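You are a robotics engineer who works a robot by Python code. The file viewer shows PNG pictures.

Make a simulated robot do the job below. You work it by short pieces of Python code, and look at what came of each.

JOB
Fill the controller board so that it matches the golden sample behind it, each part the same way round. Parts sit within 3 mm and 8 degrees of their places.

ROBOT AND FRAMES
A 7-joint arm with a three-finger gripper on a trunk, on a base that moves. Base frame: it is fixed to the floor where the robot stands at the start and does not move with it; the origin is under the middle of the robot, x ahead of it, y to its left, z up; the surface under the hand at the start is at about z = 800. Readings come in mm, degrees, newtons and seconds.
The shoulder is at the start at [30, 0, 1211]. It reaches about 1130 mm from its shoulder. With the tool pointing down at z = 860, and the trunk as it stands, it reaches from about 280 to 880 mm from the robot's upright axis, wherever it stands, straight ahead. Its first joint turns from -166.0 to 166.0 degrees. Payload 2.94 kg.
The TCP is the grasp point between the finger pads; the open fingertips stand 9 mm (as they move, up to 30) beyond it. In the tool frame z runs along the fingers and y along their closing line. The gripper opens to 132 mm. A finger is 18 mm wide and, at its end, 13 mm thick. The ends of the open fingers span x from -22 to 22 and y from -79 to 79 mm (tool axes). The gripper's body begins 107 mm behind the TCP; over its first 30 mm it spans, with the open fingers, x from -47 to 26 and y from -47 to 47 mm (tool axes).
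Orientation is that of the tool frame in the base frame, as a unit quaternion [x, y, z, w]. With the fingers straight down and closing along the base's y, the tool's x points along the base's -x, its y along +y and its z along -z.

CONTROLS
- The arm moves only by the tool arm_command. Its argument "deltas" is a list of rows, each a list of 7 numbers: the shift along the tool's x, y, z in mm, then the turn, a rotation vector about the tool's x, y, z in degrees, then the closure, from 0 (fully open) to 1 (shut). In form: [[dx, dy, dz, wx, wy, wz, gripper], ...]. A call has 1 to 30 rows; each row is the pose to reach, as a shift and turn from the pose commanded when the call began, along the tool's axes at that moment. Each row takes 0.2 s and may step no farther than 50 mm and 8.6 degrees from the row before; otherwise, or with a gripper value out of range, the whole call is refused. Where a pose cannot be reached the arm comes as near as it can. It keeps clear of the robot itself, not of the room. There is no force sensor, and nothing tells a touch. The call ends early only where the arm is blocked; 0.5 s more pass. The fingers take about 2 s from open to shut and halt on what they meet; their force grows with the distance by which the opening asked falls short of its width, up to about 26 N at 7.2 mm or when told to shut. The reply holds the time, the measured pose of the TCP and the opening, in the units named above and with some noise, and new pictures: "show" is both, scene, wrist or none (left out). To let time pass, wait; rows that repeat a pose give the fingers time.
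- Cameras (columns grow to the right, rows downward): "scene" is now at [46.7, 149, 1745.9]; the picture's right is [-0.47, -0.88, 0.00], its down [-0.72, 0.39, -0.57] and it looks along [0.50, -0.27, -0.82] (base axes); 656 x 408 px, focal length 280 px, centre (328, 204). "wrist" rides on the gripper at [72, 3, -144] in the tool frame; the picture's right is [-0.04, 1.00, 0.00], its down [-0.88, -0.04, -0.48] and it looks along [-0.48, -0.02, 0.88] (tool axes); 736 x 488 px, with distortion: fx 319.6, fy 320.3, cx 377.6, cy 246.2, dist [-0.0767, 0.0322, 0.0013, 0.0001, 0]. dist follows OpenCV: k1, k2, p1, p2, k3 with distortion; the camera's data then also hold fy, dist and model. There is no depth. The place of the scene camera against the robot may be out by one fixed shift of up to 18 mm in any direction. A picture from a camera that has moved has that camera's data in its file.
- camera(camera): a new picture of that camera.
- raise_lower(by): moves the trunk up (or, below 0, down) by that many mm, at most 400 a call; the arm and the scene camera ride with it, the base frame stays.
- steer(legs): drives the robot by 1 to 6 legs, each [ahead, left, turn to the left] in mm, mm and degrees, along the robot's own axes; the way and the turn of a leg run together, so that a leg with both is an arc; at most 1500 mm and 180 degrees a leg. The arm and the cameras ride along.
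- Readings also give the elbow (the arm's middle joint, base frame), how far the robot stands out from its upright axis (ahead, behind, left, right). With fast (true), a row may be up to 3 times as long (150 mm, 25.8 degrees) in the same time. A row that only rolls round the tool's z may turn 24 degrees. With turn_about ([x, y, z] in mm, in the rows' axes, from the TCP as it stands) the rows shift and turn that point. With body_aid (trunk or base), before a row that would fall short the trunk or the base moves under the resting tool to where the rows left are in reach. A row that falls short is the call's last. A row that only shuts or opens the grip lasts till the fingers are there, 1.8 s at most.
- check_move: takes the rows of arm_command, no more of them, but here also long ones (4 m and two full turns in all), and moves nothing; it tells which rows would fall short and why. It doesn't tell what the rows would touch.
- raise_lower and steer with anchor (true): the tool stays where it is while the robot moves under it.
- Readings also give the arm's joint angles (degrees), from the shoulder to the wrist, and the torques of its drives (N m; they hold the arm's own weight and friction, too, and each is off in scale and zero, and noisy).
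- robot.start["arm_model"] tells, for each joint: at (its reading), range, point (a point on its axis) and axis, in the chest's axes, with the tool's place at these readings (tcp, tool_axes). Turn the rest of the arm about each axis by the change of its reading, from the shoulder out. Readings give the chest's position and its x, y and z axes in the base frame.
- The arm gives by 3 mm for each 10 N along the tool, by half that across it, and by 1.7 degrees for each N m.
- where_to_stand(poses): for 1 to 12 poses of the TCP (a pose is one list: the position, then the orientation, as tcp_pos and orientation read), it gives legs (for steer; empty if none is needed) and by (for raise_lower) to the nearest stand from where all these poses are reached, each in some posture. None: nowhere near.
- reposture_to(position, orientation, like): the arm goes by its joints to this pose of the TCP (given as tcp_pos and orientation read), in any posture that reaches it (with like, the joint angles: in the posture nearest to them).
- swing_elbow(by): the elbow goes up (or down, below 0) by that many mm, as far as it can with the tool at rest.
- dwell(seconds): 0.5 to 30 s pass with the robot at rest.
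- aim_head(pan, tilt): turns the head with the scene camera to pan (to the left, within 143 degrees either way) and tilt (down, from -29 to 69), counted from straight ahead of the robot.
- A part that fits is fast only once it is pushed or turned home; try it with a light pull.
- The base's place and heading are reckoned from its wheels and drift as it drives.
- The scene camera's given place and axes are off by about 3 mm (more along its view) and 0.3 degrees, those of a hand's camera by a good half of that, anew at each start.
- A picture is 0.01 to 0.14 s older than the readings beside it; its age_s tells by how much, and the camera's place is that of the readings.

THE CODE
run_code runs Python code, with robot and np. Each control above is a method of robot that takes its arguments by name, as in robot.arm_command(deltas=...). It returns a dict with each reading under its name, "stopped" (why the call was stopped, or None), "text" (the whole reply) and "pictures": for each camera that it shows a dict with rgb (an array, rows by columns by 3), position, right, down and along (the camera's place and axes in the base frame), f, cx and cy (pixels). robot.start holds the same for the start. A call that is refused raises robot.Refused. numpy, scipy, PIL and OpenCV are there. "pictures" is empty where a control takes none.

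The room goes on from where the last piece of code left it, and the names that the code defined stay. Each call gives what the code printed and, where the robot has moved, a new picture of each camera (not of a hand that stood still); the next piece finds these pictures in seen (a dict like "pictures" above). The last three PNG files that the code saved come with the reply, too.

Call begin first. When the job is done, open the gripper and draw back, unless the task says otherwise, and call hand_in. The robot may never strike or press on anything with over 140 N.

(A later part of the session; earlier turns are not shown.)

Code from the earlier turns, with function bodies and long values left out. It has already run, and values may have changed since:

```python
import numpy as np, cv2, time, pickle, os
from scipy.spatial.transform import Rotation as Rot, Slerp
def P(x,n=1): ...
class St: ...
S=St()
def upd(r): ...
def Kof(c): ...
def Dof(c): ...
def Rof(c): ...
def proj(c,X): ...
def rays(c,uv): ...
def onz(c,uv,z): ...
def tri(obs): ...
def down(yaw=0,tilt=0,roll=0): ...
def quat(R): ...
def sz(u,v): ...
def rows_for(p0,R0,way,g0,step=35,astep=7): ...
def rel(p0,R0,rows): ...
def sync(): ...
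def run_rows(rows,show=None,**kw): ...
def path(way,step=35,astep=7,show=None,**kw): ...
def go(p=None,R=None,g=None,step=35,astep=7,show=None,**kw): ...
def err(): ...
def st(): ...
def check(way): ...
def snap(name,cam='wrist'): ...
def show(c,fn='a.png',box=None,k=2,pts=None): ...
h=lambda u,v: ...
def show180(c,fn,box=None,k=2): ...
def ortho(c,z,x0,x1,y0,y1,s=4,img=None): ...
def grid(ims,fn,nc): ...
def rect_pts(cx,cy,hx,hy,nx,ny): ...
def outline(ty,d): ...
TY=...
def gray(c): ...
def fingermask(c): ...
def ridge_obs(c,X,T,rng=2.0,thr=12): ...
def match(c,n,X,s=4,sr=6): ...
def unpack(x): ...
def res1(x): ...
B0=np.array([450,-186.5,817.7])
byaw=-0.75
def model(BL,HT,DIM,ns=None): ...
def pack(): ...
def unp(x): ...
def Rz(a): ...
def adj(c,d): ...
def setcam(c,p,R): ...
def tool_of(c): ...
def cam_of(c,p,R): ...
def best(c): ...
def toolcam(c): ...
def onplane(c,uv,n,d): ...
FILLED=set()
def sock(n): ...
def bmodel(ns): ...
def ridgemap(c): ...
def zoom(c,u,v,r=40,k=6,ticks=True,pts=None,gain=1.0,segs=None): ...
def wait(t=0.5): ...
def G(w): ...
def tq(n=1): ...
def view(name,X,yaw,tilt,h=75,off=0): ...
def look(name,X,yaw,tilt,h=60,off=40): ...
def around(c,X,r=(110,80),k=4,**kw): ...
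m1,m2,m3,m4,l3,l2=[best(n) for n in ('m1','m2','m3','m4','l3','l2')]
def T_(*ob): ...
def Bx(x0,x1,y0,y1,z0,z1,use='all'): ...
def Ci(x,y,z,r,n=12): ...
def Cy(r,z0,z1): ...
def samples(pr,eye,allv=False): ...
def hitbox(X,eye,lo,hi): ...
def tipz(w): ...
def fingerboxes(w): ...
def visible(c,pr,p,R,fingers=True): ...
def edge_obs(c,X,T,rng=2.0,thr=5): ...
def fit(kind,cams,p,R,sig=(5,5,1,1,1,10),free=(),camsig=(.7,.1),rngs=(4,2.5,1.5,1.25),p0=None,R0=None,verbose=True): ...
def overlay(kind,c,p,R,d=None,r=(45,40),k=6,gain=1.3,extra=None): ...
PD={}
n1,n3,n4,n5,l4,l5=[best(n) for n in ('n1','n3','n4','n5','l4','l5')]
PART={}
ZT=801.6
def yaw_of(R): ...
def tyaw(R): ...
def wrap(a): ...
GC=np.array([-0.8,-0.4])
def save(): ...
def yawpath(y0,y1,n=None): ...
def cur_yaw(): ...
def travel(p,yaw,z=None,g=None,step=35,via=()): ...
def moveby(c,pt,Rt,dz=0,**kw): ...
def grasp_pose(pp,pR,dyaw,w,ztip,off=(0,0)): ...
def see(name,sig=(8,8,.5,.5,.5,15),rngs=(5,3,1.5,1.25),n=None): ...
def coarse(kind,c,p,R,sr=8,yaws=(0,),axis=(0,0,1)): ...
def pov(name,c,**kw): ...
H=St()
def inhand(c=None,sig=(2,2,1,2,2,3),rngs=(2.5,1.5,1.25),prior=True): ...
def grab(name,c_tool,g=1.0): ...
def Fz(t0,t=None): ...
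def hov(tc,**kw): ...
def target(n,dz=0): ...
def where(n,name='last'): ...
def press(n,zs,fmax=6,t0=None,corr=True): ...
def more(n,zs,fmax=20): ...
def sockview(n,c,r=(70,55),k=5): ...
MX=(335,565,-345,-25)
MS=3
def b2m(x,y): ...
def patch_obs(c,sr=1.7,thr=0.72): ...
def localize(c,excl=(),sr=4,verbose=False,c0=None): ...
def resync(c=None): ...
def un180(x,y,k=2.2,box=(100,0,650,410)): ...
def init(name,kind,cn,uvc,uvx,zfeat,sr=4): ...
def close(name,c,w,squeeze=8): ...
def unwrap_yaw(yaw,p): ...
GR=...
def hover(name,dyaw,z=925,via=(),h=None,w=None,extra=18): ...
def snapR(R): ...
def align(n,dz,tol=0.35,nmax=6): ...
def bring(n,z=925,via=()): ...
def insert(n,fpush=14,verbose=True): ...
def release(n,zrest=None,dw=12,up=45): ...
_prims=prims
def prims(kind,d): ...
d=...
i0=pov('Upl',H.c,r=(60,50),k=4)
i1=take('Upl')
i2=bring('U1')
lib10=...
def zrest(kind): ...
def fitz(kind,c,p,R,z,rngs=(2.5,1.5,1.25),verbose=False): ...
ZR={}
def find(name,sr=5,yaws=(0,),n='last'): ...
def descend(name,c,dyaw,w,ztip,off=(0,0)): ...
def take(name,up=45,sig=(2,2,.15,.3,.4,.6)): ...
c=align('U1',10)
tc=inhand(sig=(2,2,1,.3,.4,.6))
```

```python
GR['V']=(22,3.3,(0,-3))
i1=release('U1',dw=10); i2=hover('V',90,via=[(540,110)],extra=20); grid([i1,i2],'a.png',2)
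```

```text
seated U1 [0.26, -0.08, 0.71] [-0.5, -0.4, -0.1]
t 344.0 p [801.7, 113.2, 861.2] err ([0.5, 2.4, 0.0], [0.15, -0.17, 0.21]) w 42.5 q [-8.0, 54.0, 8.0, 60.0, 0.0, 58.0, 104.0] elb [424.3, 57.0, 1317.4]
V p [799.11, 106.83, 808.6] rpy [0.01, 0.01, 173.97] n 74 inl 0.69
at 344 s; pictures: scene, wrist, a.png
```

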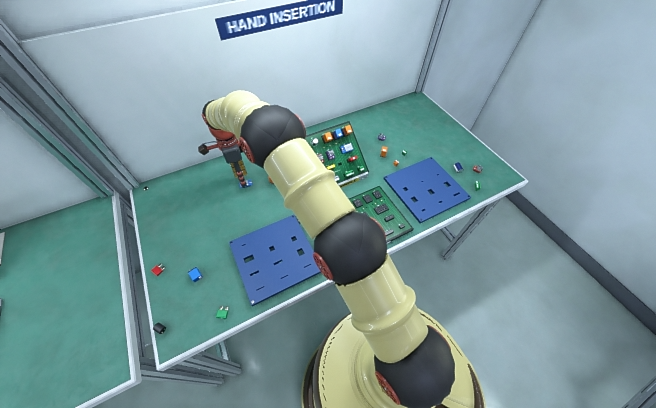

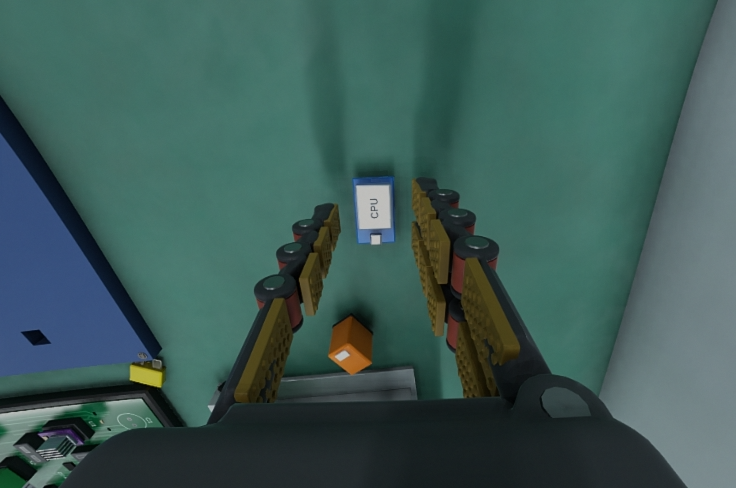

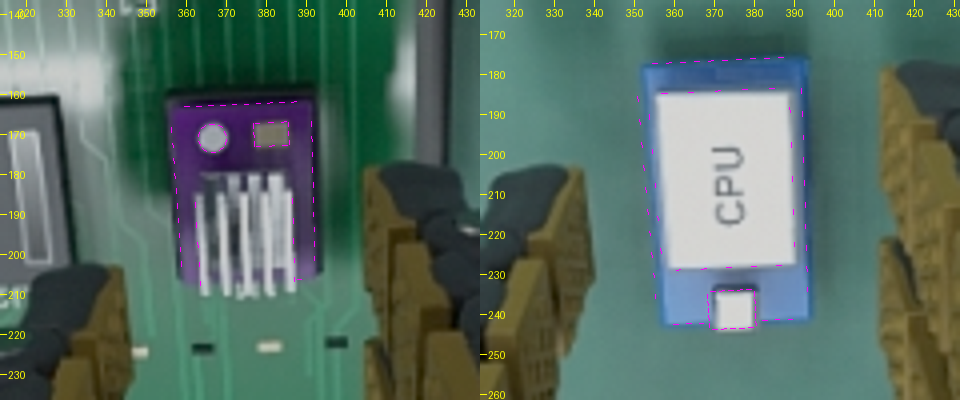

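```python
PD['V'].update(cx=10.2,ux=3.6)
kind,p,R=PART['V']
p,R,d,cs=fit('V',[n4,n5,l5,H.c],p+[0.7,0,0],R,sig=(3,3,.3,.3,.3,3),free=('cx','c0','c1','h','ux','u0','u1','uh'),rngs=(2,1.5,1.25)); PD['V']=d; PART['V']=(kind,p,R)
H.c=find('V'); pov('V',H.c).save('a.png')
```

```text
V p [799.65, 107.12, 808.84] rpy [0.2, 0.29, 173.67] n 271 inl 0.87 {'cx': 10.88, 'c0': -19.71, 'c1': 9.99, 'h': 7.88, 'ux': 3.84, 'u0': 15.46, 'u1': 22.64, 'uh': 5.46}
V p [799.08, 106.87, 808.6] rpy [0.02, 0.01, 173.78] n 71 inl 0.76
at 344 s; pictures: a.png
```

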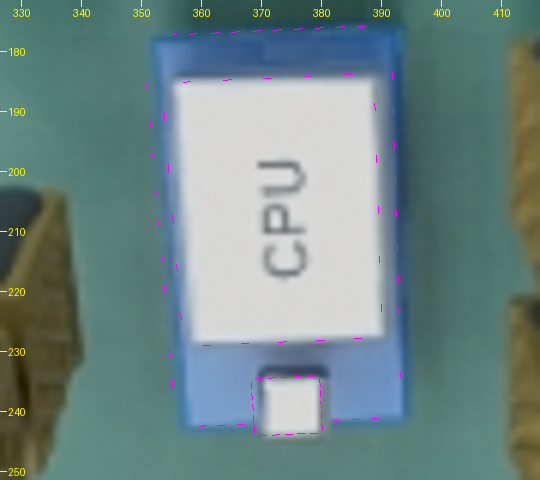

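```python
PD['V'].update(cx=10.3,ux=3.5)
def take(name,up=45,sig=(2,.1,.15,.3,.4,.4),wtol=1.5):
    dyaw,w,zt,off=H.gr; c=descend(name,H.c,dyaw,w,zt,off); close(name,c,w)
    if abs(S.w-w)>wtol: print('WIDTH OFF'); raise RuntimeError('width')
    return lift(up,sig)
def lift(up=45,sig=(2,.1,.15,.3,.4,.4)):
    go(S.cp+[0,0,up],step=12); wait(0.5); H.R=H.R0=snapR(H.R); H.p[1]=H.p0[1]=-0.45; H.sig=sig; tc=inhand(sig=sig); print('  w',S.w); return hov(tc,r=(60,50),k=4)
H.c=find('V')
i1=take('V'); i2=bring('U5',via=[(700,110),(530,60)]); grid([i1,i2],'a.png',2)
```

```text
V p [799.54, 106.82, 808.6] rpy [0.02, -0.01, 172.74] n 73 inl 0.78 
  off in tool [0.41, 0.26, -0.62] yaw 0.06
  width 22.0 expected in hand [-3.31, -0.1, 31.22]
V p [-3.08, -0.5, 31.35] rpy [179.16, -0.06, -89.52] n 58 inl 0.5 
  w 22.0
t 359.8 p [458.0, -283.2, 884.7] err ([1.2, 0.6, -2.0], [0.24, 0.08, 0.19]) w 22.0 q [34.0, 16.0, 26.0, 104.0, 0.0, 34.0, -124.0] elb [233.4, -135.0, 1476.9]
V p [-3.04, -0.36, 31.27] rpy [179.81, -0.02, -90.2] n 59 inl 0.83 
  at [0.0, 0.22, 28.28] [0.07, 0.09, 0.84] n (296, 29)
  at [-0.38, -0.56, 10.73] [-0.05, -0.25, 0.02] n (239, 21)
  at [0.15, -0.05, 10.9] [-0.05, -0.21, 0.04] n (242, 21)
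  at [0.21, -0.45, 10.08] [-0.03, -0.2, 0.03] n (244, 21)
  at [0.71, 0.03, 9.28] [-0.04, -0.24, 0.03] n (241, 21)
  at [-0.11, 0.1, 9.48] [-0.04, -0.23, 0.04] n (244, 20)
at 366 s; pictures: scene, wrist, a.png
```

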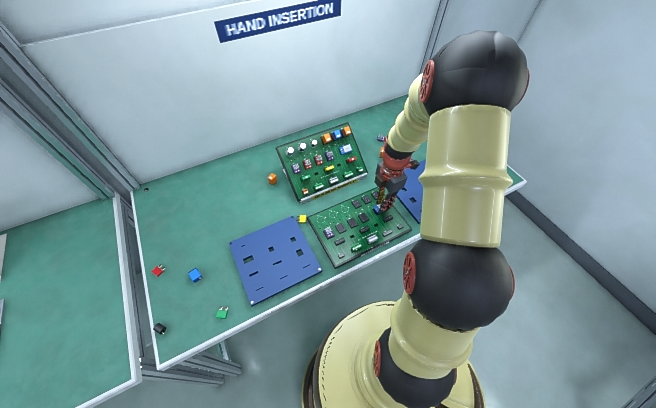

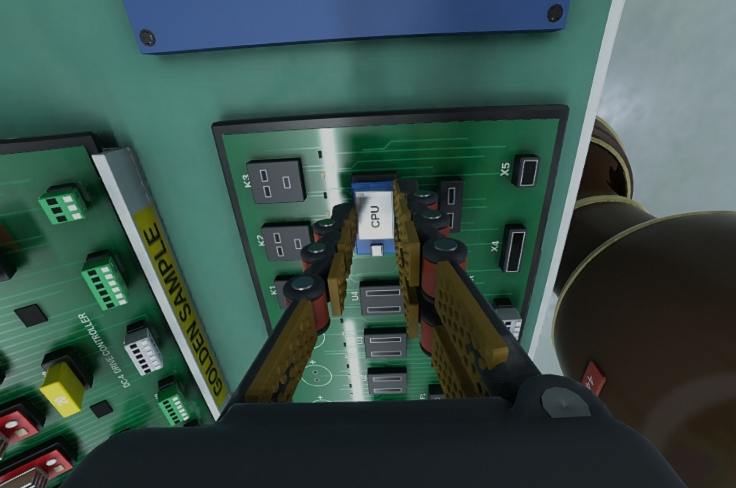

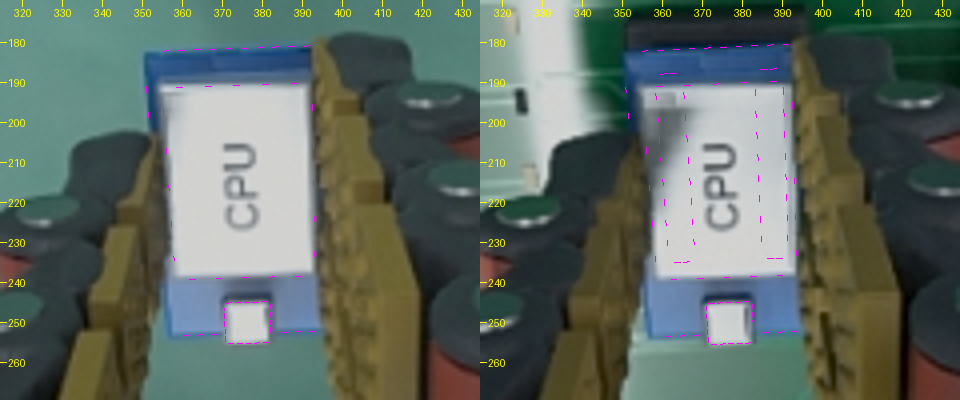

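```python
if insert('U5'):
    i1=release('U5',dw=10); i1.save('a.png')
    print(PART['Kol'][1],yaw_of(PART['Kol'][2]))
```

```text
7.0:[0.4, 0.6, 7.7] F0.4 | 5.5:[-0.3, 0.2, 6.0] F-0.4 | 4.0:[-0.4, 0.2, 4.8] F1.7 | 2.5:[-0.3, 0.2, 3.5] F1.4 | 1.0:[-0.3, 0.2, 2.2] F1.0 | -0.5:[-0.2, -0.1, 1.6] F2.3 | -2.0:[-0.1, -0.1, 1.6] F5.6 | -3.5:[-0.1, -0.1, 1.5] F9.6 | -5.0:[-0.1, -0.1, 1.5] F11.3 | -6.5:[-0.1, -0.1, 1.5] F15.3 | pull 0.5:1.55 F0.3 | pull 1.9:1.56 F-1.4 | pull 2.7:1.56 F-2.9 | pull 3.5:1.56 F-4.5
FAST
seated U5 [-0.23, 0.72, -0.5] [-0.1, 0.7, -0.1]
[766.09034002   6.95678538 808.52208397] -60.46005507020515
at 385 s; pictures: scene, wrist, a.png
```

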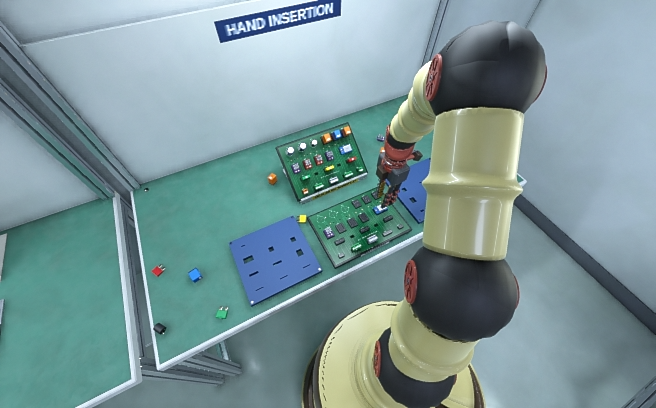

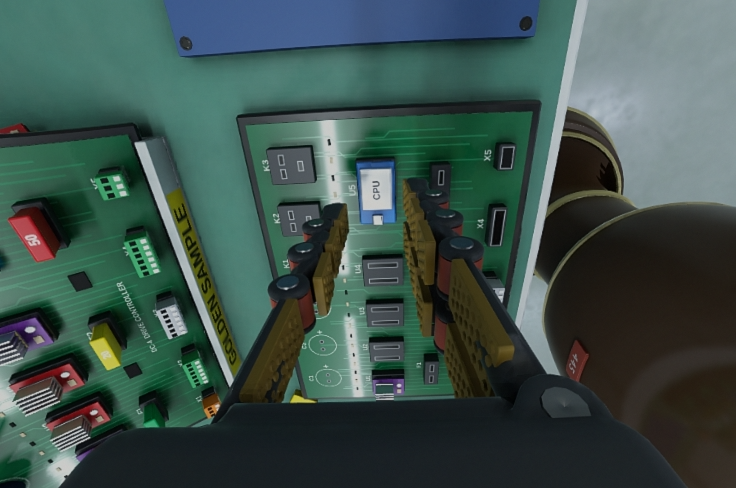

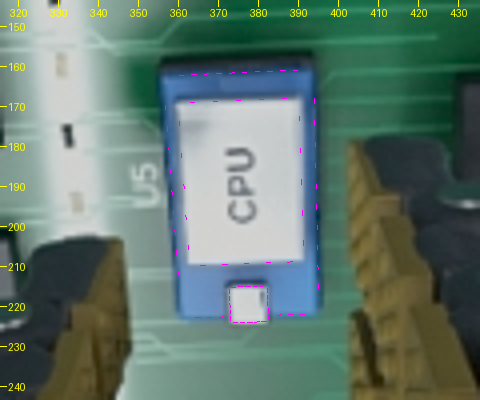

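```python
g1,g2,g3,g4=[best(n) for n in ('g1','g2','g3','g4')]
u=lambda x,y: un180(x,y,2.6)
# board-plane points of the golden sample: the "+" marks and chips
pts={}
pts['p1']=T_((g2,u(636,470)),(g3,u(628,230)))
pts['p3']=T_((g2,u(954,461)),(g3,u(920,222)),(g1,u(480,477)))
pts['ic1']=T_((g2,u(821,868)),(g3,u(794,550)),(g1,u(258,890)))
pts['ic2']=T_((g2,u(1190,847)),(g3,u(1134,536)),(g1,u(638,881)))
def m2w(j,i): return np.array([MX[1]-(i+.5)/MS,MX[3]-(j+.5)/MS,B0[2]])
src=np.array([m2w(207,129),m2w(493,133),m2w(340,455)+[0,0,1.5],m2w(629,458)+[0,0,1.5]]); dst=np.array(list(pts.values()))
Q,_=Rot.align_vectors(dst-dst.mean(0),src-src.mean(0)); GQ=Q.as_matrix(); GT=dst.mean(0)-GQ@src.mean(0)
print(P(Q.as_euler('xyz',degrees=True),2),P(src@GQ.T+GT-dst,1))
def tog(X): return np.array(X)@GQ.T+GT
def gcam(c): return setcam(c,GQ.T@(c['position']-GT),GQ.T@Rof(c))
FILLED_=set(FILLED); FILLED.update(TY); PRI=0.3
GV={}
for n,c in zip(('g1','g2','g3','g4'),(g1,g2,g3,g4)): GV[n]=localize(c,c0=gcam(c),verbose=True)
FILLED.clear(); FILLED.update(FILLED_); PRI=1.0
for n,X in dict(FL=(346,-34,817),FR=(342,-338,817),BL=(555,-36,817),BR=(551,-340,817),BLb=(555,-36,807),BRb=(551,-340,807),FRb=(342,-338,807),C1=sock('C1')+[11,11,36],K3=sock('K3')+[13,-10,35]).items(): print(n,P(tog(X)))
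```

```text
[774.2, -95.6, 920.6] [[0.5, -0.0], [-0.4, 0.0]]
[774.4, -191.9, 920.0] [[0.3, 0.8], [-0.3, -0.0], [0.0, -0.8]]
[685.4, -140.8, 858.1] [[0.9, 0.9], [-0.8, -0.1], [0.3, -0.8]]
[684.2, -237.1, 858.1] [[1.0, 1.0], [-0.6, 0.2], [-0.1, -1.2]]
[-0.19, -35.6, 0.24] [[0.3, -0.5, -0.2], [-0.8, 0.5, -0.1], [-0.1, -0.0, 0.4], [0.6, 0.0, -0.0]]
loc n (0, 52) of 0 56 med 0.08 shift [-0.99, 0.96, -2.96] [-0.48, 0.31, 0.07]
loc n (0, 58) of 0 60 med 0.07 shift [0.13, -0.31, -2.14] [-0.48, 0.32, 0.12]
loc n (0, 41) of 0 44 med 0.08 shift [0.19, -1.06, -1.87] [-0.43, 0.35, 0.03]
loc n (0, 32) of 0 35 med 0.1 shift [-0.01, 0.63, -3.7] [-0.6, 0.4, 0.14]
FL [631.6, -36.5, 817.5]
FR [629.0, -340.5, 816.1]
BL [801.5, -37.8, 939.2]
BR [799.0, -341.8, 937.7]
BLb [807.3, -37.8, 931.1]
BRb [804.8, -341.8, 929.6]
FRb [634.8, -340.5, 807.9]
C1 [762.1, -67.4, 955.7]
K3 [755.6, -314.7, 960.3]
at 385 s; pictures: none, as the robot has not moved
```

```python
pa=np.array([GV[n]['position'] for n in GV]+[GV[n]['position']+200*GV[n]['along'] for n in GV]); pb=np.array([c['position'] for c in (g1,g2,g3,g4)]+[c['position']+200*c['along'] for c in (g1,g2,g3,g4)])
Q,_=Rot.align_vectors(pb-pb.mean(0),pa-pa.mean(0)); GQ=Q.as_matrix(); GT=pb.mean(0)-GQ@pa.mean(0); print(P(Q.as_euler('xyz',degrees=True),2),P(pa@GQ.T+GT-pb,1))
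for n,X in dict(FL=(346,-34,817),FR=(342,-338,817),BL=(555,-36,817),BR=(551,-340,817),BRb=(551,-340,807),FRb=(342,-338,807),C1=sock('C1')+[11,11,36]).items(): print(n,P(tog(X)))
G1,G2,G3,G4=GV.values(); ims=[]; GOLD={}
def gfit(n,kind,cams,free=(),rngs=(3,2,1.5,1.25),sig=(2,2,2,.1,.1,.1)):
    p,R,d,cs=fit(kind,cams,sock(n),Rz(byaw),sig=sig,free=free,camsig=(.15,.03),rngs=rngs); print('   ',n,P(Rz(byaw).T@(p-sock(n)),2)); GOLD[n]=Rz(byaw).T@(p-sock(n))
    return d,[overlay(kind,c,p,R,d,r=(40,40),k=4) for c in cs]
gfit('X3','T6',[G3,G4]); gfit('U4','U',[G1,G2,G4]); gfit('U5','V',[G1,G4]); d,i=gfit('K1','K',[G1,G3,G4]); ims+=i[:2]
d,i=gfit('F2','F',[G1,G2,G3],free=('hx','hy','h'),sig=(2,2,.1,.1,.1,.1)); ims+=i[:2]; dF=d
d,i=gfit('C2','Cb',[G2,G3],free=('r','h','tr'),sig=(2,2,.1,.1,.1,.1)); ims+=i; dCb=d
d,i=gfit('C3','Ck',[G2,G3,G4],free=('r','h','tr'),sig=(2,2,.1,.1,.1,.1)); ims+=i[1:]; dCk=d
grid(ims,'a.png',4)
```

```text
[-0.75, -35.13, 0.41] [[-0.5, 1.2, -0.4], [0.3, -0.1, -0.2], [-0.1, -1.2, 0.7], [0.1, 0.4, -0.2], [-0.4, 0.9, -0.4], [0.4, -0.3, -0.2], [-0.2, -1.3, 0.6], [0.4, 0.4, 0.2]]
FL [629.5, -37.5, 819.0]
FR [626.2, -341.5, 820.0]
BL [800.5, -38.3, 939.3]
BR [797.1, -342.3, 940.2]
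BRb [802.9, -342.4, 932.1]
FRb [631.9, -341.6, 811.8]
C1 [761.1, -67.7, 956.4]
T6 p [367.05, -185.71, 828.04] rpy [0.0, -0.06, -0.73] n 276 inl 0.97 
    X3 [-0.11, 0.02, 0.57]
U p [456.43, -210.65, 826.3] rpy [0.02, -0.01, -0.67] n 217 inl 0.81 
    U4 [0.2, 0.11, 0.79]
V p [457.36, -280.41, 826.04] rpy [0.01, -0.02, -0.86] n 140 inl 0.78 
    U5 [0.05, -0.12, 0.59]
K p [517.65, -219.65, 825.34] rpy [-0.23, -0.01, -0.83] n 194 inl 0.73 
    K1 [0.53, -0.13, -0.28]
F p [412.92, -186.28, 829.37] rpy [-0.09, -0.07, -0.75] n 186 inl 0.89 {'hx': 4.14, 'hy': 13.94, 'h': 22.43}
    F2 [0.1, 0.08, -0.06]
Cb p [519.05, -124.35, 817.34] rpy [-0.04, 0.07, -0.75] n 117 inl 0.66 {'r': 11.64, 'h': 37.27, 'tr': 10.68}
    C2 [-1.8, -0.09, -0.01]
Ck p [520.35, -171.79, 817.35] rpy [0.07, 0.02, -0.75] n 176 inl 0.95 {'r': 10.88, 'h': 25.73, 'tr': 8.61}
    C3 [0.15, 0.19, -0.0]
at 385 s; pictures: a.png
```

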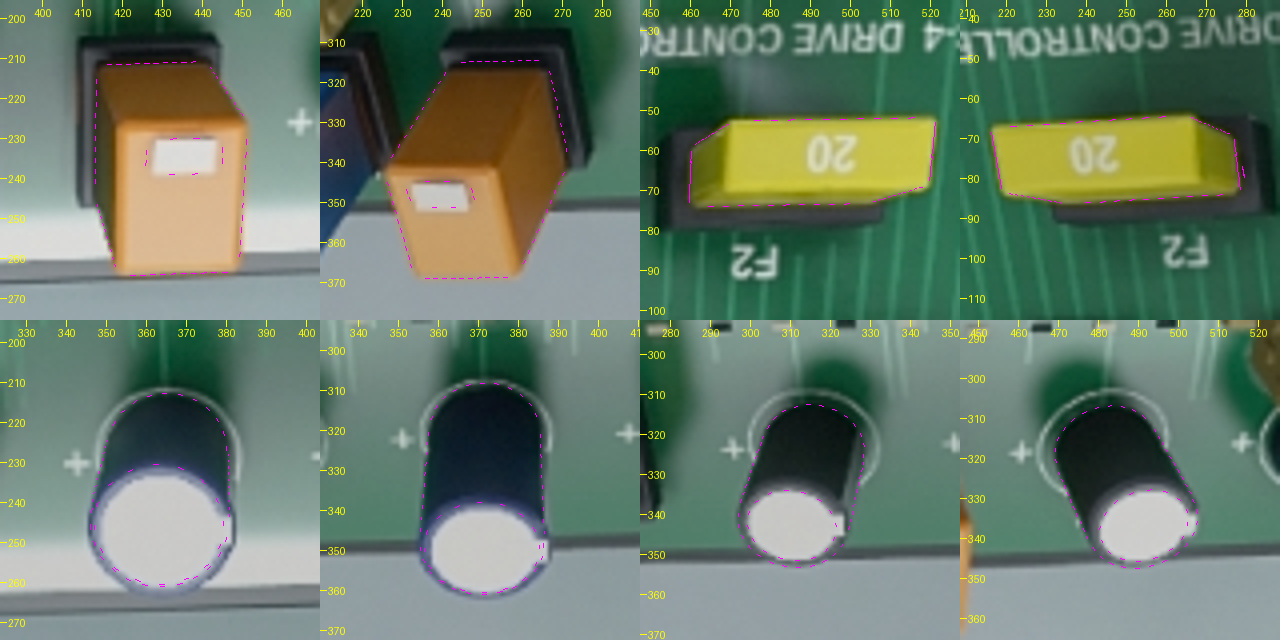

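```python
PD['F']=dF; PD['Ck']=dCk; PD['Cb'].update(r=12.4,h=35.5,tr=10.4); PD['K'].update(ly=5.1,l0=-10.7,l1=-5.2,hy=9.85,hx=12.8)
p,R,d,cs=fit('Cb',[G2,G3],sock('C2'),Rz(byaw),sig=(.2,.2,.1,.1,.1,.1),free=('r','h','tr'),camsig=(.15,.03),rngs=(2,1.5,1.25)); PD['Cb']=d
lib11=r'''
H.tilt=0
def grasp_pose(pp,pR,dyaw,w,ztip,off=(0,0)):
    R=down(yaw_of(pR)+dyaw,H.tilt); c=pp+pR@[off[0],off[1],ztip]
    return c-R@[GC[0],GC[1],tipz(w)],R
def tilt_of(R): return float(np.degrees(np.arcsin(-R[2,0])))*-1
def travel(p,yaw,z=None,g=None,step=35,via=(),tilt=0):
    p=np.array(p,float); y0=cur_yaw(); t0=float(np.degrees(np.arcsin(S.cR[2,0]))); z=z or max(S.cp[2],p[2]); way=[]
    if z>S.cp[2]+1: way.append((np.r_[S.cp[:2],z],None))
    pts=[S.cp[:2]]+[np.array(v,float) for v in via]+[p[:2]]; L=np.r_[0,np.cumsum([np.linalg.norm(a-b) for a,b in zip(pts[1:],pts[:-1])])]+np.arange(len(pts))*1e-6
    n=max(1,int(np.ceil(max(L[-1]/step,np.hypot(yaw-y0,tilt-t0)/7)))); 
    for i in range(1,n+1):
        s=i/n; way.append(([np.interp(s*L[-1],L,[q[0] for q in pts]),np.interp(s*L[-1],L,[q[1] for q in pts]),z],down(y0+(yaw-y0)*s,t0+(tilt-t0)*s),g))
    if abs(z-p[2])>.1: way.append((p,None))
    return path(way,step=step+.5,astep=7.2)
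def hover(name,dyaw,z=925,via=(),h=None,w=None,extra=18,tilt=0,zt=None,off=None,sr=4):
    kind,p,R=PART[name]; w0,zt0,off0=GR[kind]; w=w or w0; zt=zt0 if zt is None else zt; off=off0 if off is None else off; H.gr=(dyaw,w,zt,off); H.tilt=tilt
    gp,gR=grasp_pose(p,R,dyaw,w,zt,off); h=h or PD[kind]['h']-zt+16
    travel(gp+[0,0,h],unwrap_yaw(tyaw(gR),gp),z=z,g=G(w+extra),via=via,tilt=tilt); wait(1); st()
    H.c=find(name,sr=sr); return pov(name,H.c,r=(60,50),k=4)
def lift(up=45,sig=(2,.1,.15,.3,.4,.4)):
    go(S.cp+[0,0,up],step=12); wait(0.5); H.R0=down(H.gr[0],H.tilt).T; H.R=H.R0.copy(); H.p[1]=H.p0[1]=-0.45; H.sig=sig; tc=inhand(sig=sig); print('  w',S.w); return hov(tc,r=(60,50),k=4)
def bring(n,z=925,via=()):
    p,R=target(n,30); travel(p,unwrap_yaw(tyaw(R),p),z=z,via=via,tilt=H.tilt); wait(1); st()
    tc=inhand(sig=H.sig); c=align(n,PD[H.kind]['pl']+3); return sockview(n,c,r=(60,50),k=4)
'''
open('lib11.py','w').write(lib11); exec(lib11)
print(np.degrees(np.arcsin(down(30,-10)[2,0])), P(down(-60,-10)[:,2],2), tyaw(down(-60,-10)))
```

```text
Cb p [520.54, -124.05, 817.29] rpy [0.09, 0.06, -0.75] n 118 inl 0.82 {'r': 12.42, 'h': 36.88, 'tr': 10.02}
-10.0 [0.09, -0.15, -0.98] -59.99999999999999
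at 385 s; pictures: none, as the robot has not moved
```

```python
assert abs(np.degrees(np.arcsin(down(30,-10)[2,0]))+10)<0.01 and down(-60,-10)[1,2]<0
travel((740,110,925),-60,z=925,via=[(500,-100),(560,110)],tilt=-10,g=G(38))
i=hover('Kol',0,w=20,tilt=-10,zt=16,h=32); i.save('a.png')
```

```text
t 393.0 p [765.0, 11.7, 885.8] err ([1.5, -0.7, 1.5], [0.22, 0.17, -0.09]) w 38.3 q [-4.0, 40.0, 18.0, 70.0, -12.0, 48.0, 72.0] elb [385.6, 30.1, 1378.7]
K p [765.78, 7.72, 809.09] rpy [-0.01, -0.06, -59.23] n 58 inl 0.64
at 393 s; pictures: scene, wrist, a.png
```

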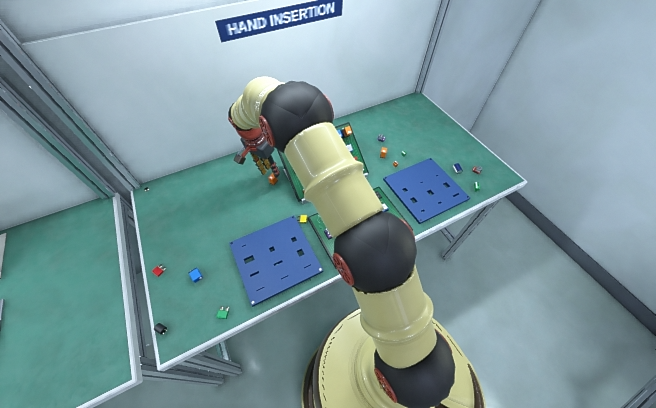

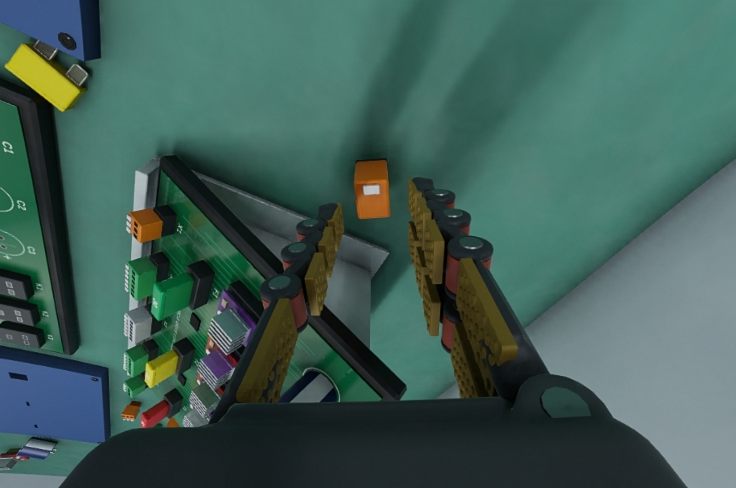

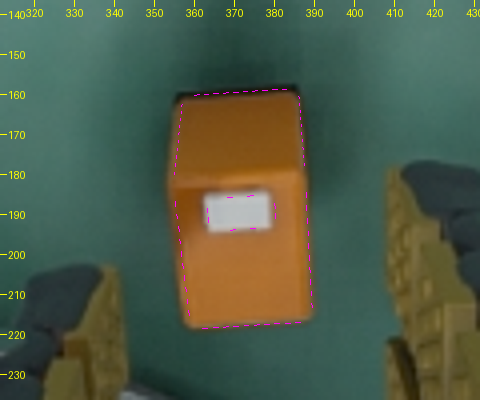

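```python
_prims2=prims
def prims(kind,d):
    L=_prims2(kind,d)
    if kind=='K':
        L[0]=Bx(-d['hx'],d['hx'],-d['hy'],d['hy'],d['bz'],d['h'],'sil'); b=Bx(-d['hx']-d['be'],d['hx']+d['be'],-d['hy']-d['be'],d['hy']+d['be'],0,d['bz']-.01,'sil'); L.append(b)
        L[1]['n']=4
    return L
PD['K'].update(bz=2.2,be=0.2)
kind,p,R=PART['Kb']
p,R,d,cs=fit('K',[m1,m2,m3,m4,l3],p,R,free=('hx','hy','h','bz','be'),rngs=(1.5,1.25)); 
p,R,d2,cs=fit('K',[G1,G3,G4,G2],sock('K1')+[0,0,.3],Rz(byaw),sig=(.2,.2,.3,.1,.1,.1),camsig=(.15,.03),free=('hx','hy','h','l0','l1','ly'),rngs=(1.5,1.25))
PD['K']=d; PD['K'].update(l0=d2['l0'],l1=d2['l1'],ly=d2['ly'])
H.c=find('Kol'); pov('Kol',H.c).save('a.png')
```

```text
K p [544.16, 364.15, 812.43] rpy [-90.68, 0.56, 101.08] n 395 inl 0.83 {'hx': 12.75, 'hy': 9.82, 'h': 33.29, 'bz': 2.78, 'be': 0.35}
K p [517.32, -219.52, 825.83] rpy [-0.07, 0.14, -0.86] n 280 inl 0.81 {'hx': 12.73, 'hy': 10.07, 'h': 33.3, 'l0': -10.62, 'l1': -4.55, 'ly': 4.93}
K p [764.74, 7.71, 809.12] rpy [0.01, 0.02, -60.56] n 87 inl 0.51
at 393 s; pictures: a.png
```

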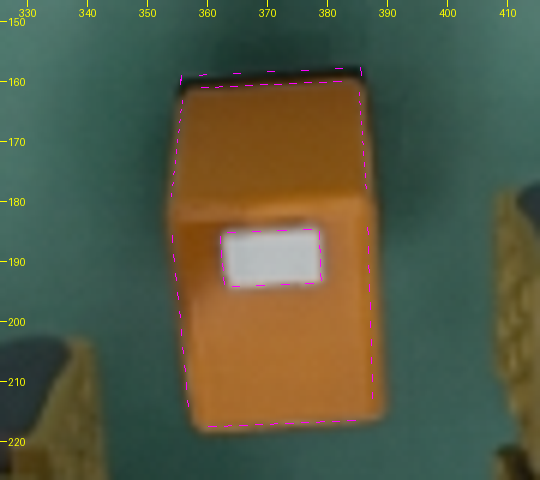

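```python
PD['K'].update(hy=10.15,be=0.15,hx=12.9,h=33.5)
H.c=find('Kol')
i1=take('Kol',up=30); i2=bring('K1',z=935,via=[(740,110),(560,110),(500,-60)]); grid([i1,i2],'a.png',2)
```

```text
K p [765.11, 7.87, 809.12] rpy [0.01, -0.04, -58.96] n 87 inl 0.86 
  off in tool [0.25, 0.73, 0.61] yaw -0.09
  off in tool [-0.75, -0.09, -0.5] yaw -0.53
  off in tool [-0.02, 0.14, -0.07] yaw -0.21
  width 20.7 expected in hand [2.11, -0.3, 44.07]
K p [2.46, -0.4, 44.17] rpy [-179.95, -9.7, -179.7] n 87 inl 0.74 
  w 20.7
t 408.8 p [512.8, -218.2, 900.1] err ([0.7, 0.8, 0.5], [0.29, 0.36, -0.21]) w 20.7 q [27.0, 11.0, 30.0, 105.0, 11.0, 25.0, -35.0] elb [229.5, -99.1, 1486.9]
K p [2.48, -0.4, 44.19] rpy [-179.94, -9.79, 179.98] n 86 inl 0.79 
  at [1.14, 1.05, 30.62] [0.24, -0.01, -0.01] n (245, 54)
  at [-1.26, -0.77, 11.34] [0.05, -0.35, -0.04] n (253, 52)
  at [0.19, -0.54, 10.46] [0.07, -0.33, -0.04] n (246, 52)
  at [-0.12, 0.58, 10.66] [0.08, -0.32, -0.04] n (246, 52)
  at [-0.14, 0.6, 10.65] [0.08, -0.32, -0.04] n (246, 52)
  at [0.4, -0.95, 10.81] [0.09, -0.32, -0.04] n (246, 52)
at 416 s; pictures: scene, wrist, a.png
```

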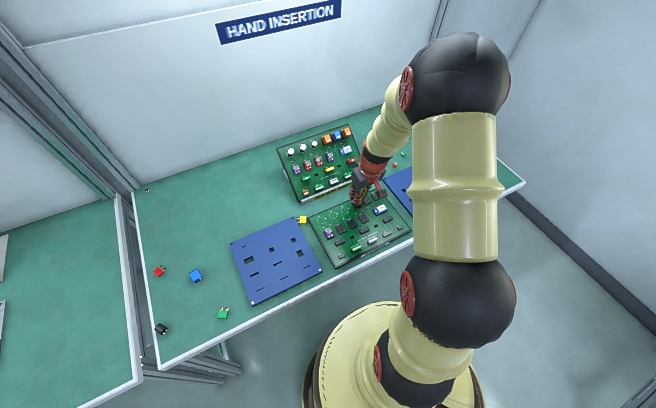

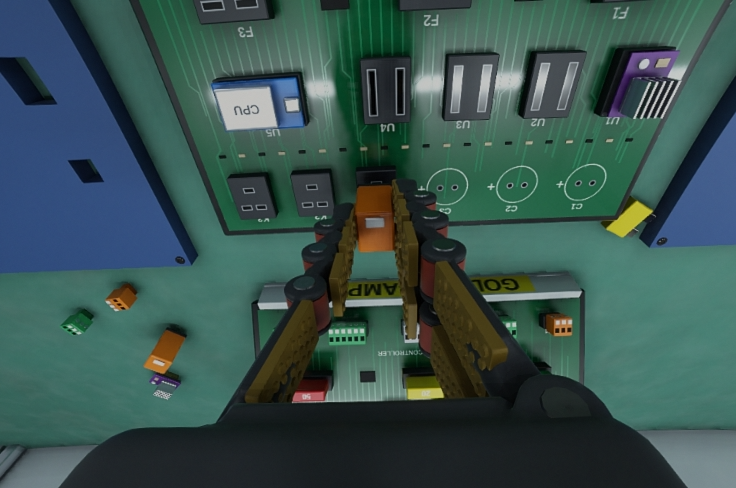

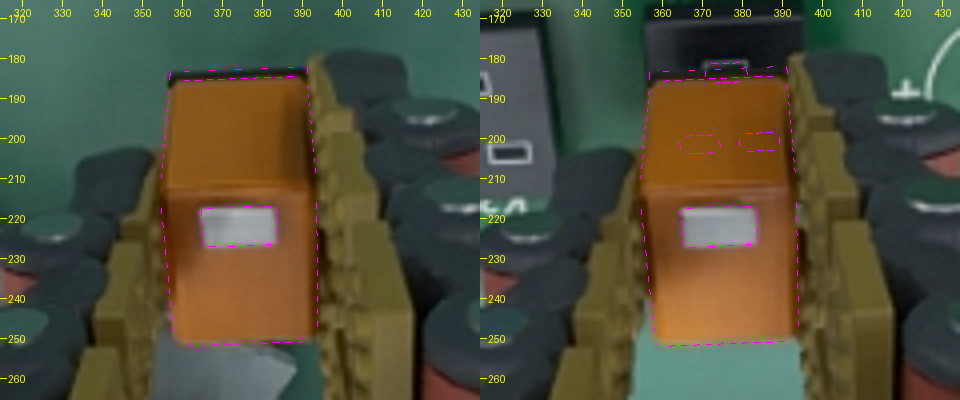

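```python
lib12=r'''
def trim(n,dz,tol=0.4,nmax=8):
    offs=[]; log=[]
    for i in range(nmax):
        c,e,a=where(n); log.append(str(P(e,1))); offs.append(S.cp-Rz(byaw)@e)
        if np.abs(e[:2]).max()<tol and abs(e[2]-dz)<1.0: break
        if i==nmax-1: break
        m=np.mean(offs[-4:],0); m=0.7*m+0.3*offs[-1]; p=m+[0,0,dz]
        if np.linalg.norm(p-S.cp)<0.5: p=p+[0,0,0.5 if e[2]<dz else -0.5]
        go(p); wait(0.5)
    print('  trim',' '.join(log),P(a,1),c['n']); return c,e
def align(n,dz,tol=0.4):
    for i in range(3):
        c,e,a=where(n); print('  at',P(e,2),P(a,2),'n',c['n'])
        if np.abs(e[:2]).max()<1.5 and abs(e[2]-dz)<1.5 and np.abs(a).max()<0.6: break
        moveby(c,*target(n,dz),step=10); wait(1.0)
    return trim(n,dz,tol)[0]
def insert(n,fpush=14,tol=0.45):
    pl=PD[H.kind]['pl']; c,e=trim(n,pl+2.0,tol)
    if np.abs(e[:2]).max()>0.7: print('NOT ALIGNED'); return False
    t0=tq(2); H.t0=t0; H.base=S.cp-[0,0,e[2]]; log=[]; z=e[2]; f=0
    while True:
        z-=1.5; go(H.base+[0,0,z]); wait(0.5); f=Fz(t0); c,e,a=where(n); log.append('%.1f:%s F%.1f'%(z,P(e,1),f))
        if f>3.5 and e[2]>2.8: print(' | '.join(log)); print('BLOCKED HIGH'); return False
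        if f>fpush or z<-7: break
    H.zrest=e[2]
    for z in (e[2]-1,e[2]+.8,e[2]+2.0):
        go(H.base+[0,0,z]); wait(0.5); f=Fz(t0); c,e2,a=where(n); log.append('pull %.1f:%.2f F%.1f'%(z,e2[2],f))
    print(' | '.join(log)); ok=(e2[2]-e[2]<0.5) and f<-2.5; print('FAST' if ok else 'NOT FAST'); return ok
'''
open('lib12.py','w').write(lib12); exec(lib12)
ok=insert('K1')
```

```text
trim [0.4, -1.0, 10.8] [0.1, 0.2, 9.1] [0.1, -0.3, -0.0] (244, 52)
7.6:[-0.6, 0.3, 7.3] F-0.3 | 6.1:[-0.5, 0.0, 6.2] F-0.2 | 4.6:[-0.4, -0.2, 4.5] F-0.2 | 3.1:[-0.2, -0.2, 2.7] F-1.1 | 1.6:[-0.2, -0.2, 1.3] F-0.8 | 0.1:[-0.5, 0.1, 1.4] F3.1 | -1.4:[-0.5, 0.1, 1.4] F5.5 | -2.9:[-0.5, 0.1, 1.4] F8.9 | -4.4:[-0.5, 0.1, 1.4] F10.6 | -5.9:[-0.5, 0.1, 1.3] F15.3 | pull 0.3:1.33 F2.6 | pull 2.1:1.35 F-1.7 | pull 3.3:1.35 F-4.0
FAST
at 430 s; pictures: scene, wrist
```

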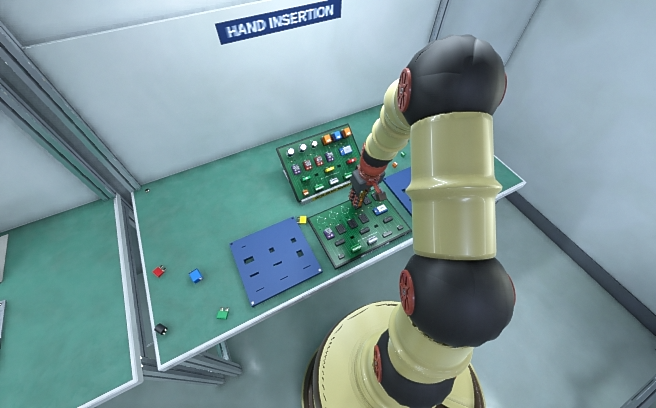

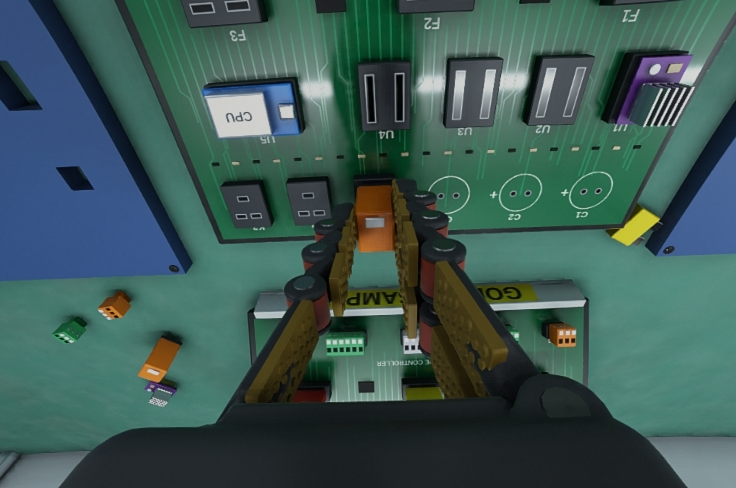

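```python
i1=release('K1',dw=10,up=50); i2=hover('To3',-90,z=935,via=[(520,-440)],extra=16); grid([i1,i2],'a.png',2)
```

```text
seated K1 [-1.19, 0.1, 3.61] [-0.1, -0.7, -0.5]
t 438.5 p [616.9, -461.3, 865.5] err ([1.8, -0.5, 0.3], [-0.14, 0.34, 0.2]) w 31.1 q [38.0, 47.0, 17.0, 62.0, -0.0, 54.0, -45.0] elb [329.0, -234.6, 1346.6]
T3 p [616.05, -461.46, 809.1] rpy [-0.01, -0.0, 97.75] n 92 inl 0.89
at 439 s; pictures: scene, wrist, a.png
```

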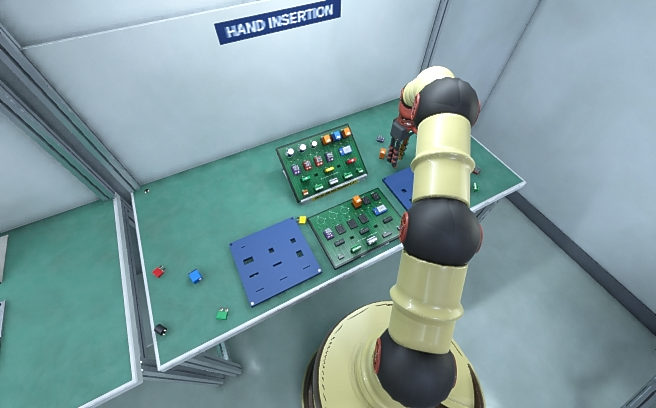

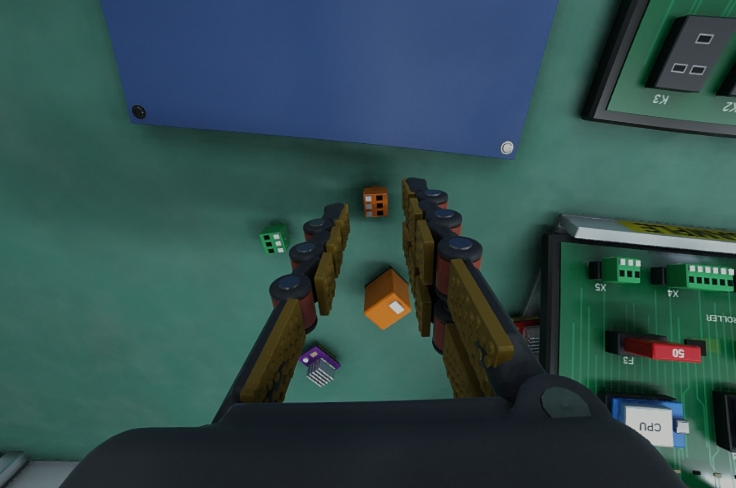

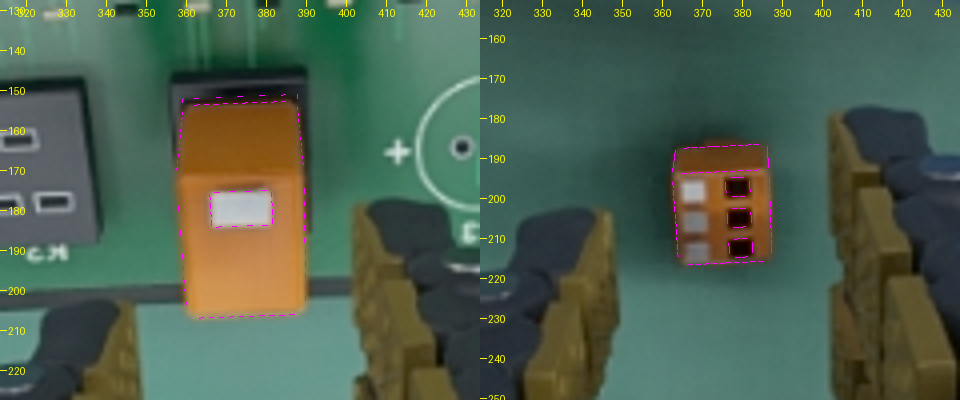

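```python
i1=take('To3'); i2=bring('X1',z=935,via=[(480,-420)]); grid([i1,i2],'a.png',2)
```

```text
off in tool [-0.45, 0.0, -0.36] yaw -0.84
  width 15.2 expected in hand [-1.05, -0.47, 30.18]
T3 p [-1.42, -0.53, 30.21] rpy [179.8, 0.18, 90.14] n 70 inl 0.79 
  w 14.8
t 452.1 p [371.4, -70.7, 887.5] err ([2.1, -1.5, -0.1], [-0.24, 0.41, 0.36]) w 14.8 q [12.0, -4.0, 38.0, 122.0, -0.0, 24.0, 79.0] elb [171.6, -30.7, 1519.1]
T3 p [-1.42, -0.54, 30.14] rpy [179.99, 0.24, 90.1] n 71 inl 0.85 
  at [2.89, -2.93, 30.12] [-0.09, 0.16, 0.44] n (215, 35)
  at [-0.61, 0.32, 10.8] [-0.34, -0.21, -0.06] n (173, 34)
  trim [-0.6, 0.3, 10.8] [-0.5, 0.6, 10.7] [-1.0, 0.5, 10.5] [-0.5, 0.1, 10.0] [0.0, -0.4, 10.5] [-0.4, -0.1, 10.1] [-0.4, -0.1, 10.1] [0.5, 0.3, 11.6] [-0.4, -0.2, -0.1] (172, 34)
at 462 s; pictures: scene, wrist, a.png
```

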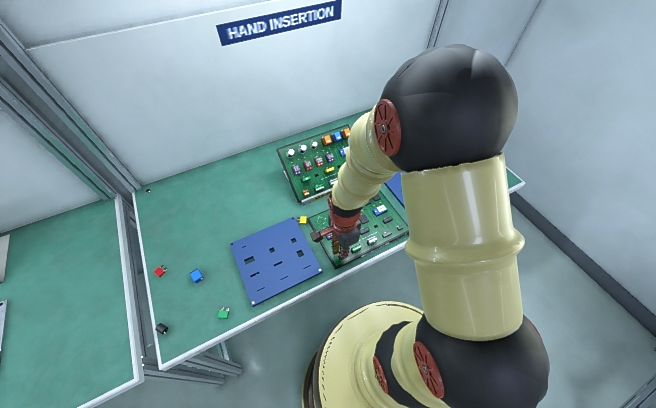

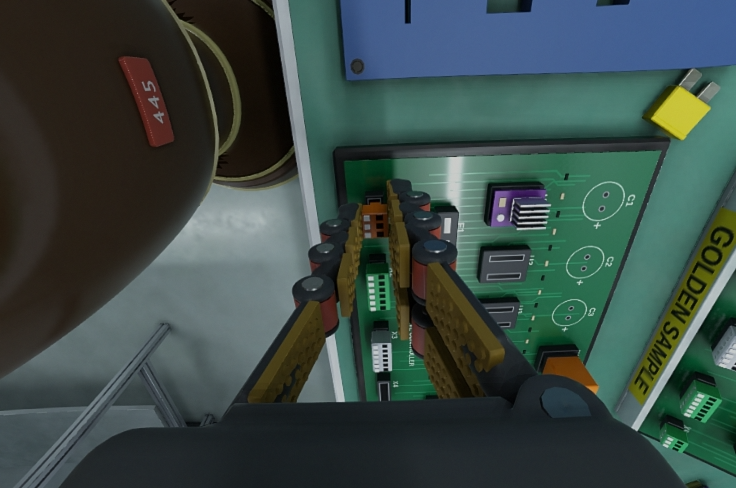

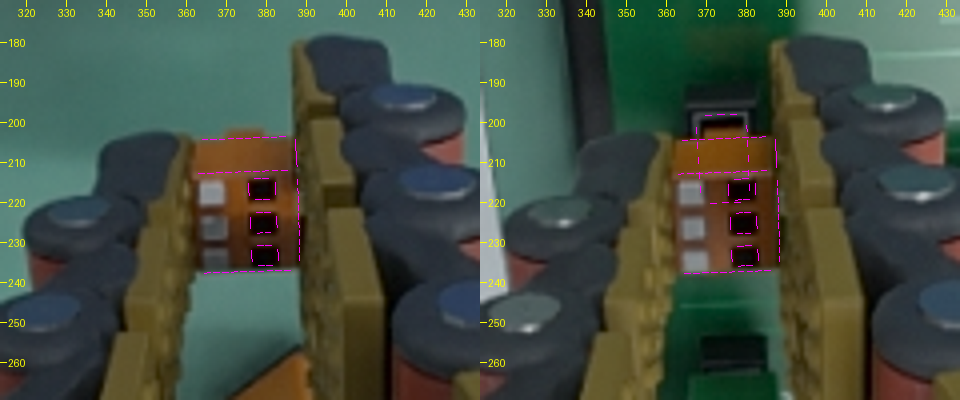

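```python
if insert('X1'):
    i1=release('X1'); i2=hover('Tg3',90,z=935,via=[(450,-420)],extra=16); i3=take('Tg3'); i4=bring('X5',z=935); grid([i1,i2,i3,i4],'a.png',2)
```

```text
trim [0.6, 0.3, 11.6] [-0.0, 0.2, 9.5] [-0.3, -0.2, -0.0] (172, 35)
8.0:[-0.4, 0.1, 8.1] F-0.5 | 6.5:[-0.8, 0.1, 6.7] F0.1 | 5.0:[-0.3, 0.1, 4.8] F1.0 | 3.5:[-0.4, -0.0, 3.3] F-0.7 | 2.0:[-0.5, -0.1, 2.1] F0.2 | 0.5:[-0.4, -0.1, 0.8] F1.5 | -1.0:[-0.1, -0.2, 0.2] F3.1 | -2.5:[-0.1, -0.2, 0.2] F6.4 | -4.0:[-0.0, -0.3, 0.1] F11.2 | -5.5:[-0.0, -0.3, 0.1] F13.6 | -7.0:[-0.0, -0.2, 0.1] F17.7 | pull -0.9:0.09 F2.4 | pull 0.9:0.08 F-1.2 | pull 2.1:0.09 F-2.4
NOT FAST
at 477 s; pictures: scene, wrist
```

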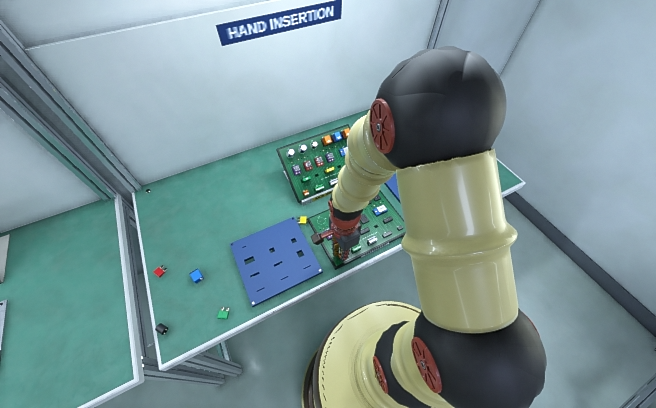

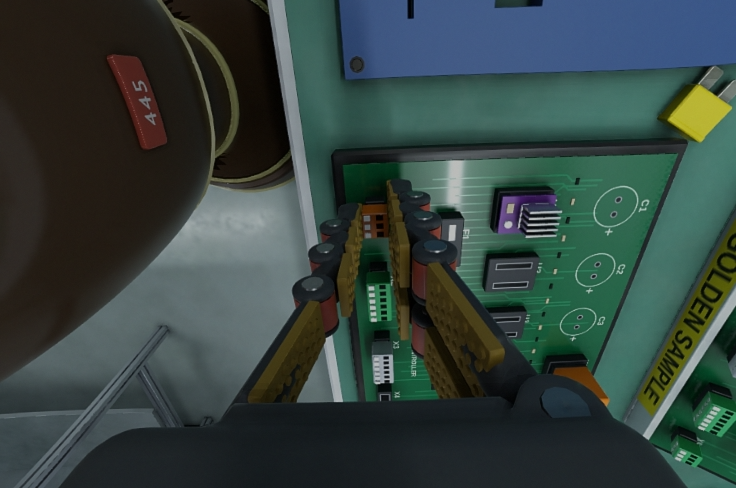

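```python
src_=lib12.replace("for z in (e[2]-1,e[2]+.8,e[2]+2.0):","for z in (e[2]-1,e[2]+.8,e[2]+2.0,e[2]+2.8):").replace("log.append('pull %.1f:%.2f F%.1f'%(z,e2[2],f))","log.append('pull %.1f:%.2f F%.1f'%(z,e2[2],f))\n        if f<-3.5: break")
lib12=src_; open('lib12.py','w').write(lib12); exec(lib12)
c,e,f=more('X1',[3.0])
if e[2]<0.5 and f<-3:
    i1=release('X1'); i2=hover('Tg3',90,z=935,via=[(450,-420)],extra=16); i3=take('Tg3'); i4=bring('X5',z=935); grid([i1,i2,i3,i4],'a.png',2)
```

```text
cmd 3.0 at [-0.08, -0.22, 0.15] [-0.3, -0.2, -0.2] F -5.7 w 15.4
seated X1 [-0.23, -0.34, -0.32] [0.3, 0.5, -0.7]
t 488.1 p [644.9, -528.7, 865.9] err ([-3.2, -0.8, 0.9], [-0.21, -0.14, -0.18]) w 31.1 q [41.0, 58.0, 12.0, 46.0, 0.0, 63.0, -54.0] elb [347.4, -273.6, 1285.5]
T3 p [649.17, -528.65, 809.1] rpy [0.0, 0.02, -79.32] n 90 inl 0.73 
  off in tool [0.29, 0.3, -0.69] yaw 3.31
  off in tool [-0.37, -0.3, 0.54] yaw -0.94
  width 14.8 expected in hand [-1.11, -0.72, 31.08]
T3 p [-0.97, -0.49, 31.09] rpy [-179.92, 0.01, -90.12] n 71 inl 0.77 
  w 14.8
t 500.8 p [361.8, -301.0, 888.9] err ([-3.4, 0.8, 0.4], [-0.24, 0.08, -0.26]) w 14.8 q [42.0, 5.0, 36.0, 108.0, -0.0, 30.0, -131.0] elb [181.9, -137.1, 1497.4]
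T3 p [-1.01, -0.54, 31.05] rpy [-179.93, 0.05, -90.24] n 74 inl 0.86 
  at [-2.47, 0.26, 31.33] [-0.15, 0.01, -0.4] n (185, 35)
  at [-0.12, 0.29, 10.94] [-0.1, 0.09, 0.1] n (171, 33)
  trim [-0.1, 0.3, 10.9] [-0.1, 0.1, 0.1] (171, 33)
at 503 s; pictures: scene, wrist, a.png
```

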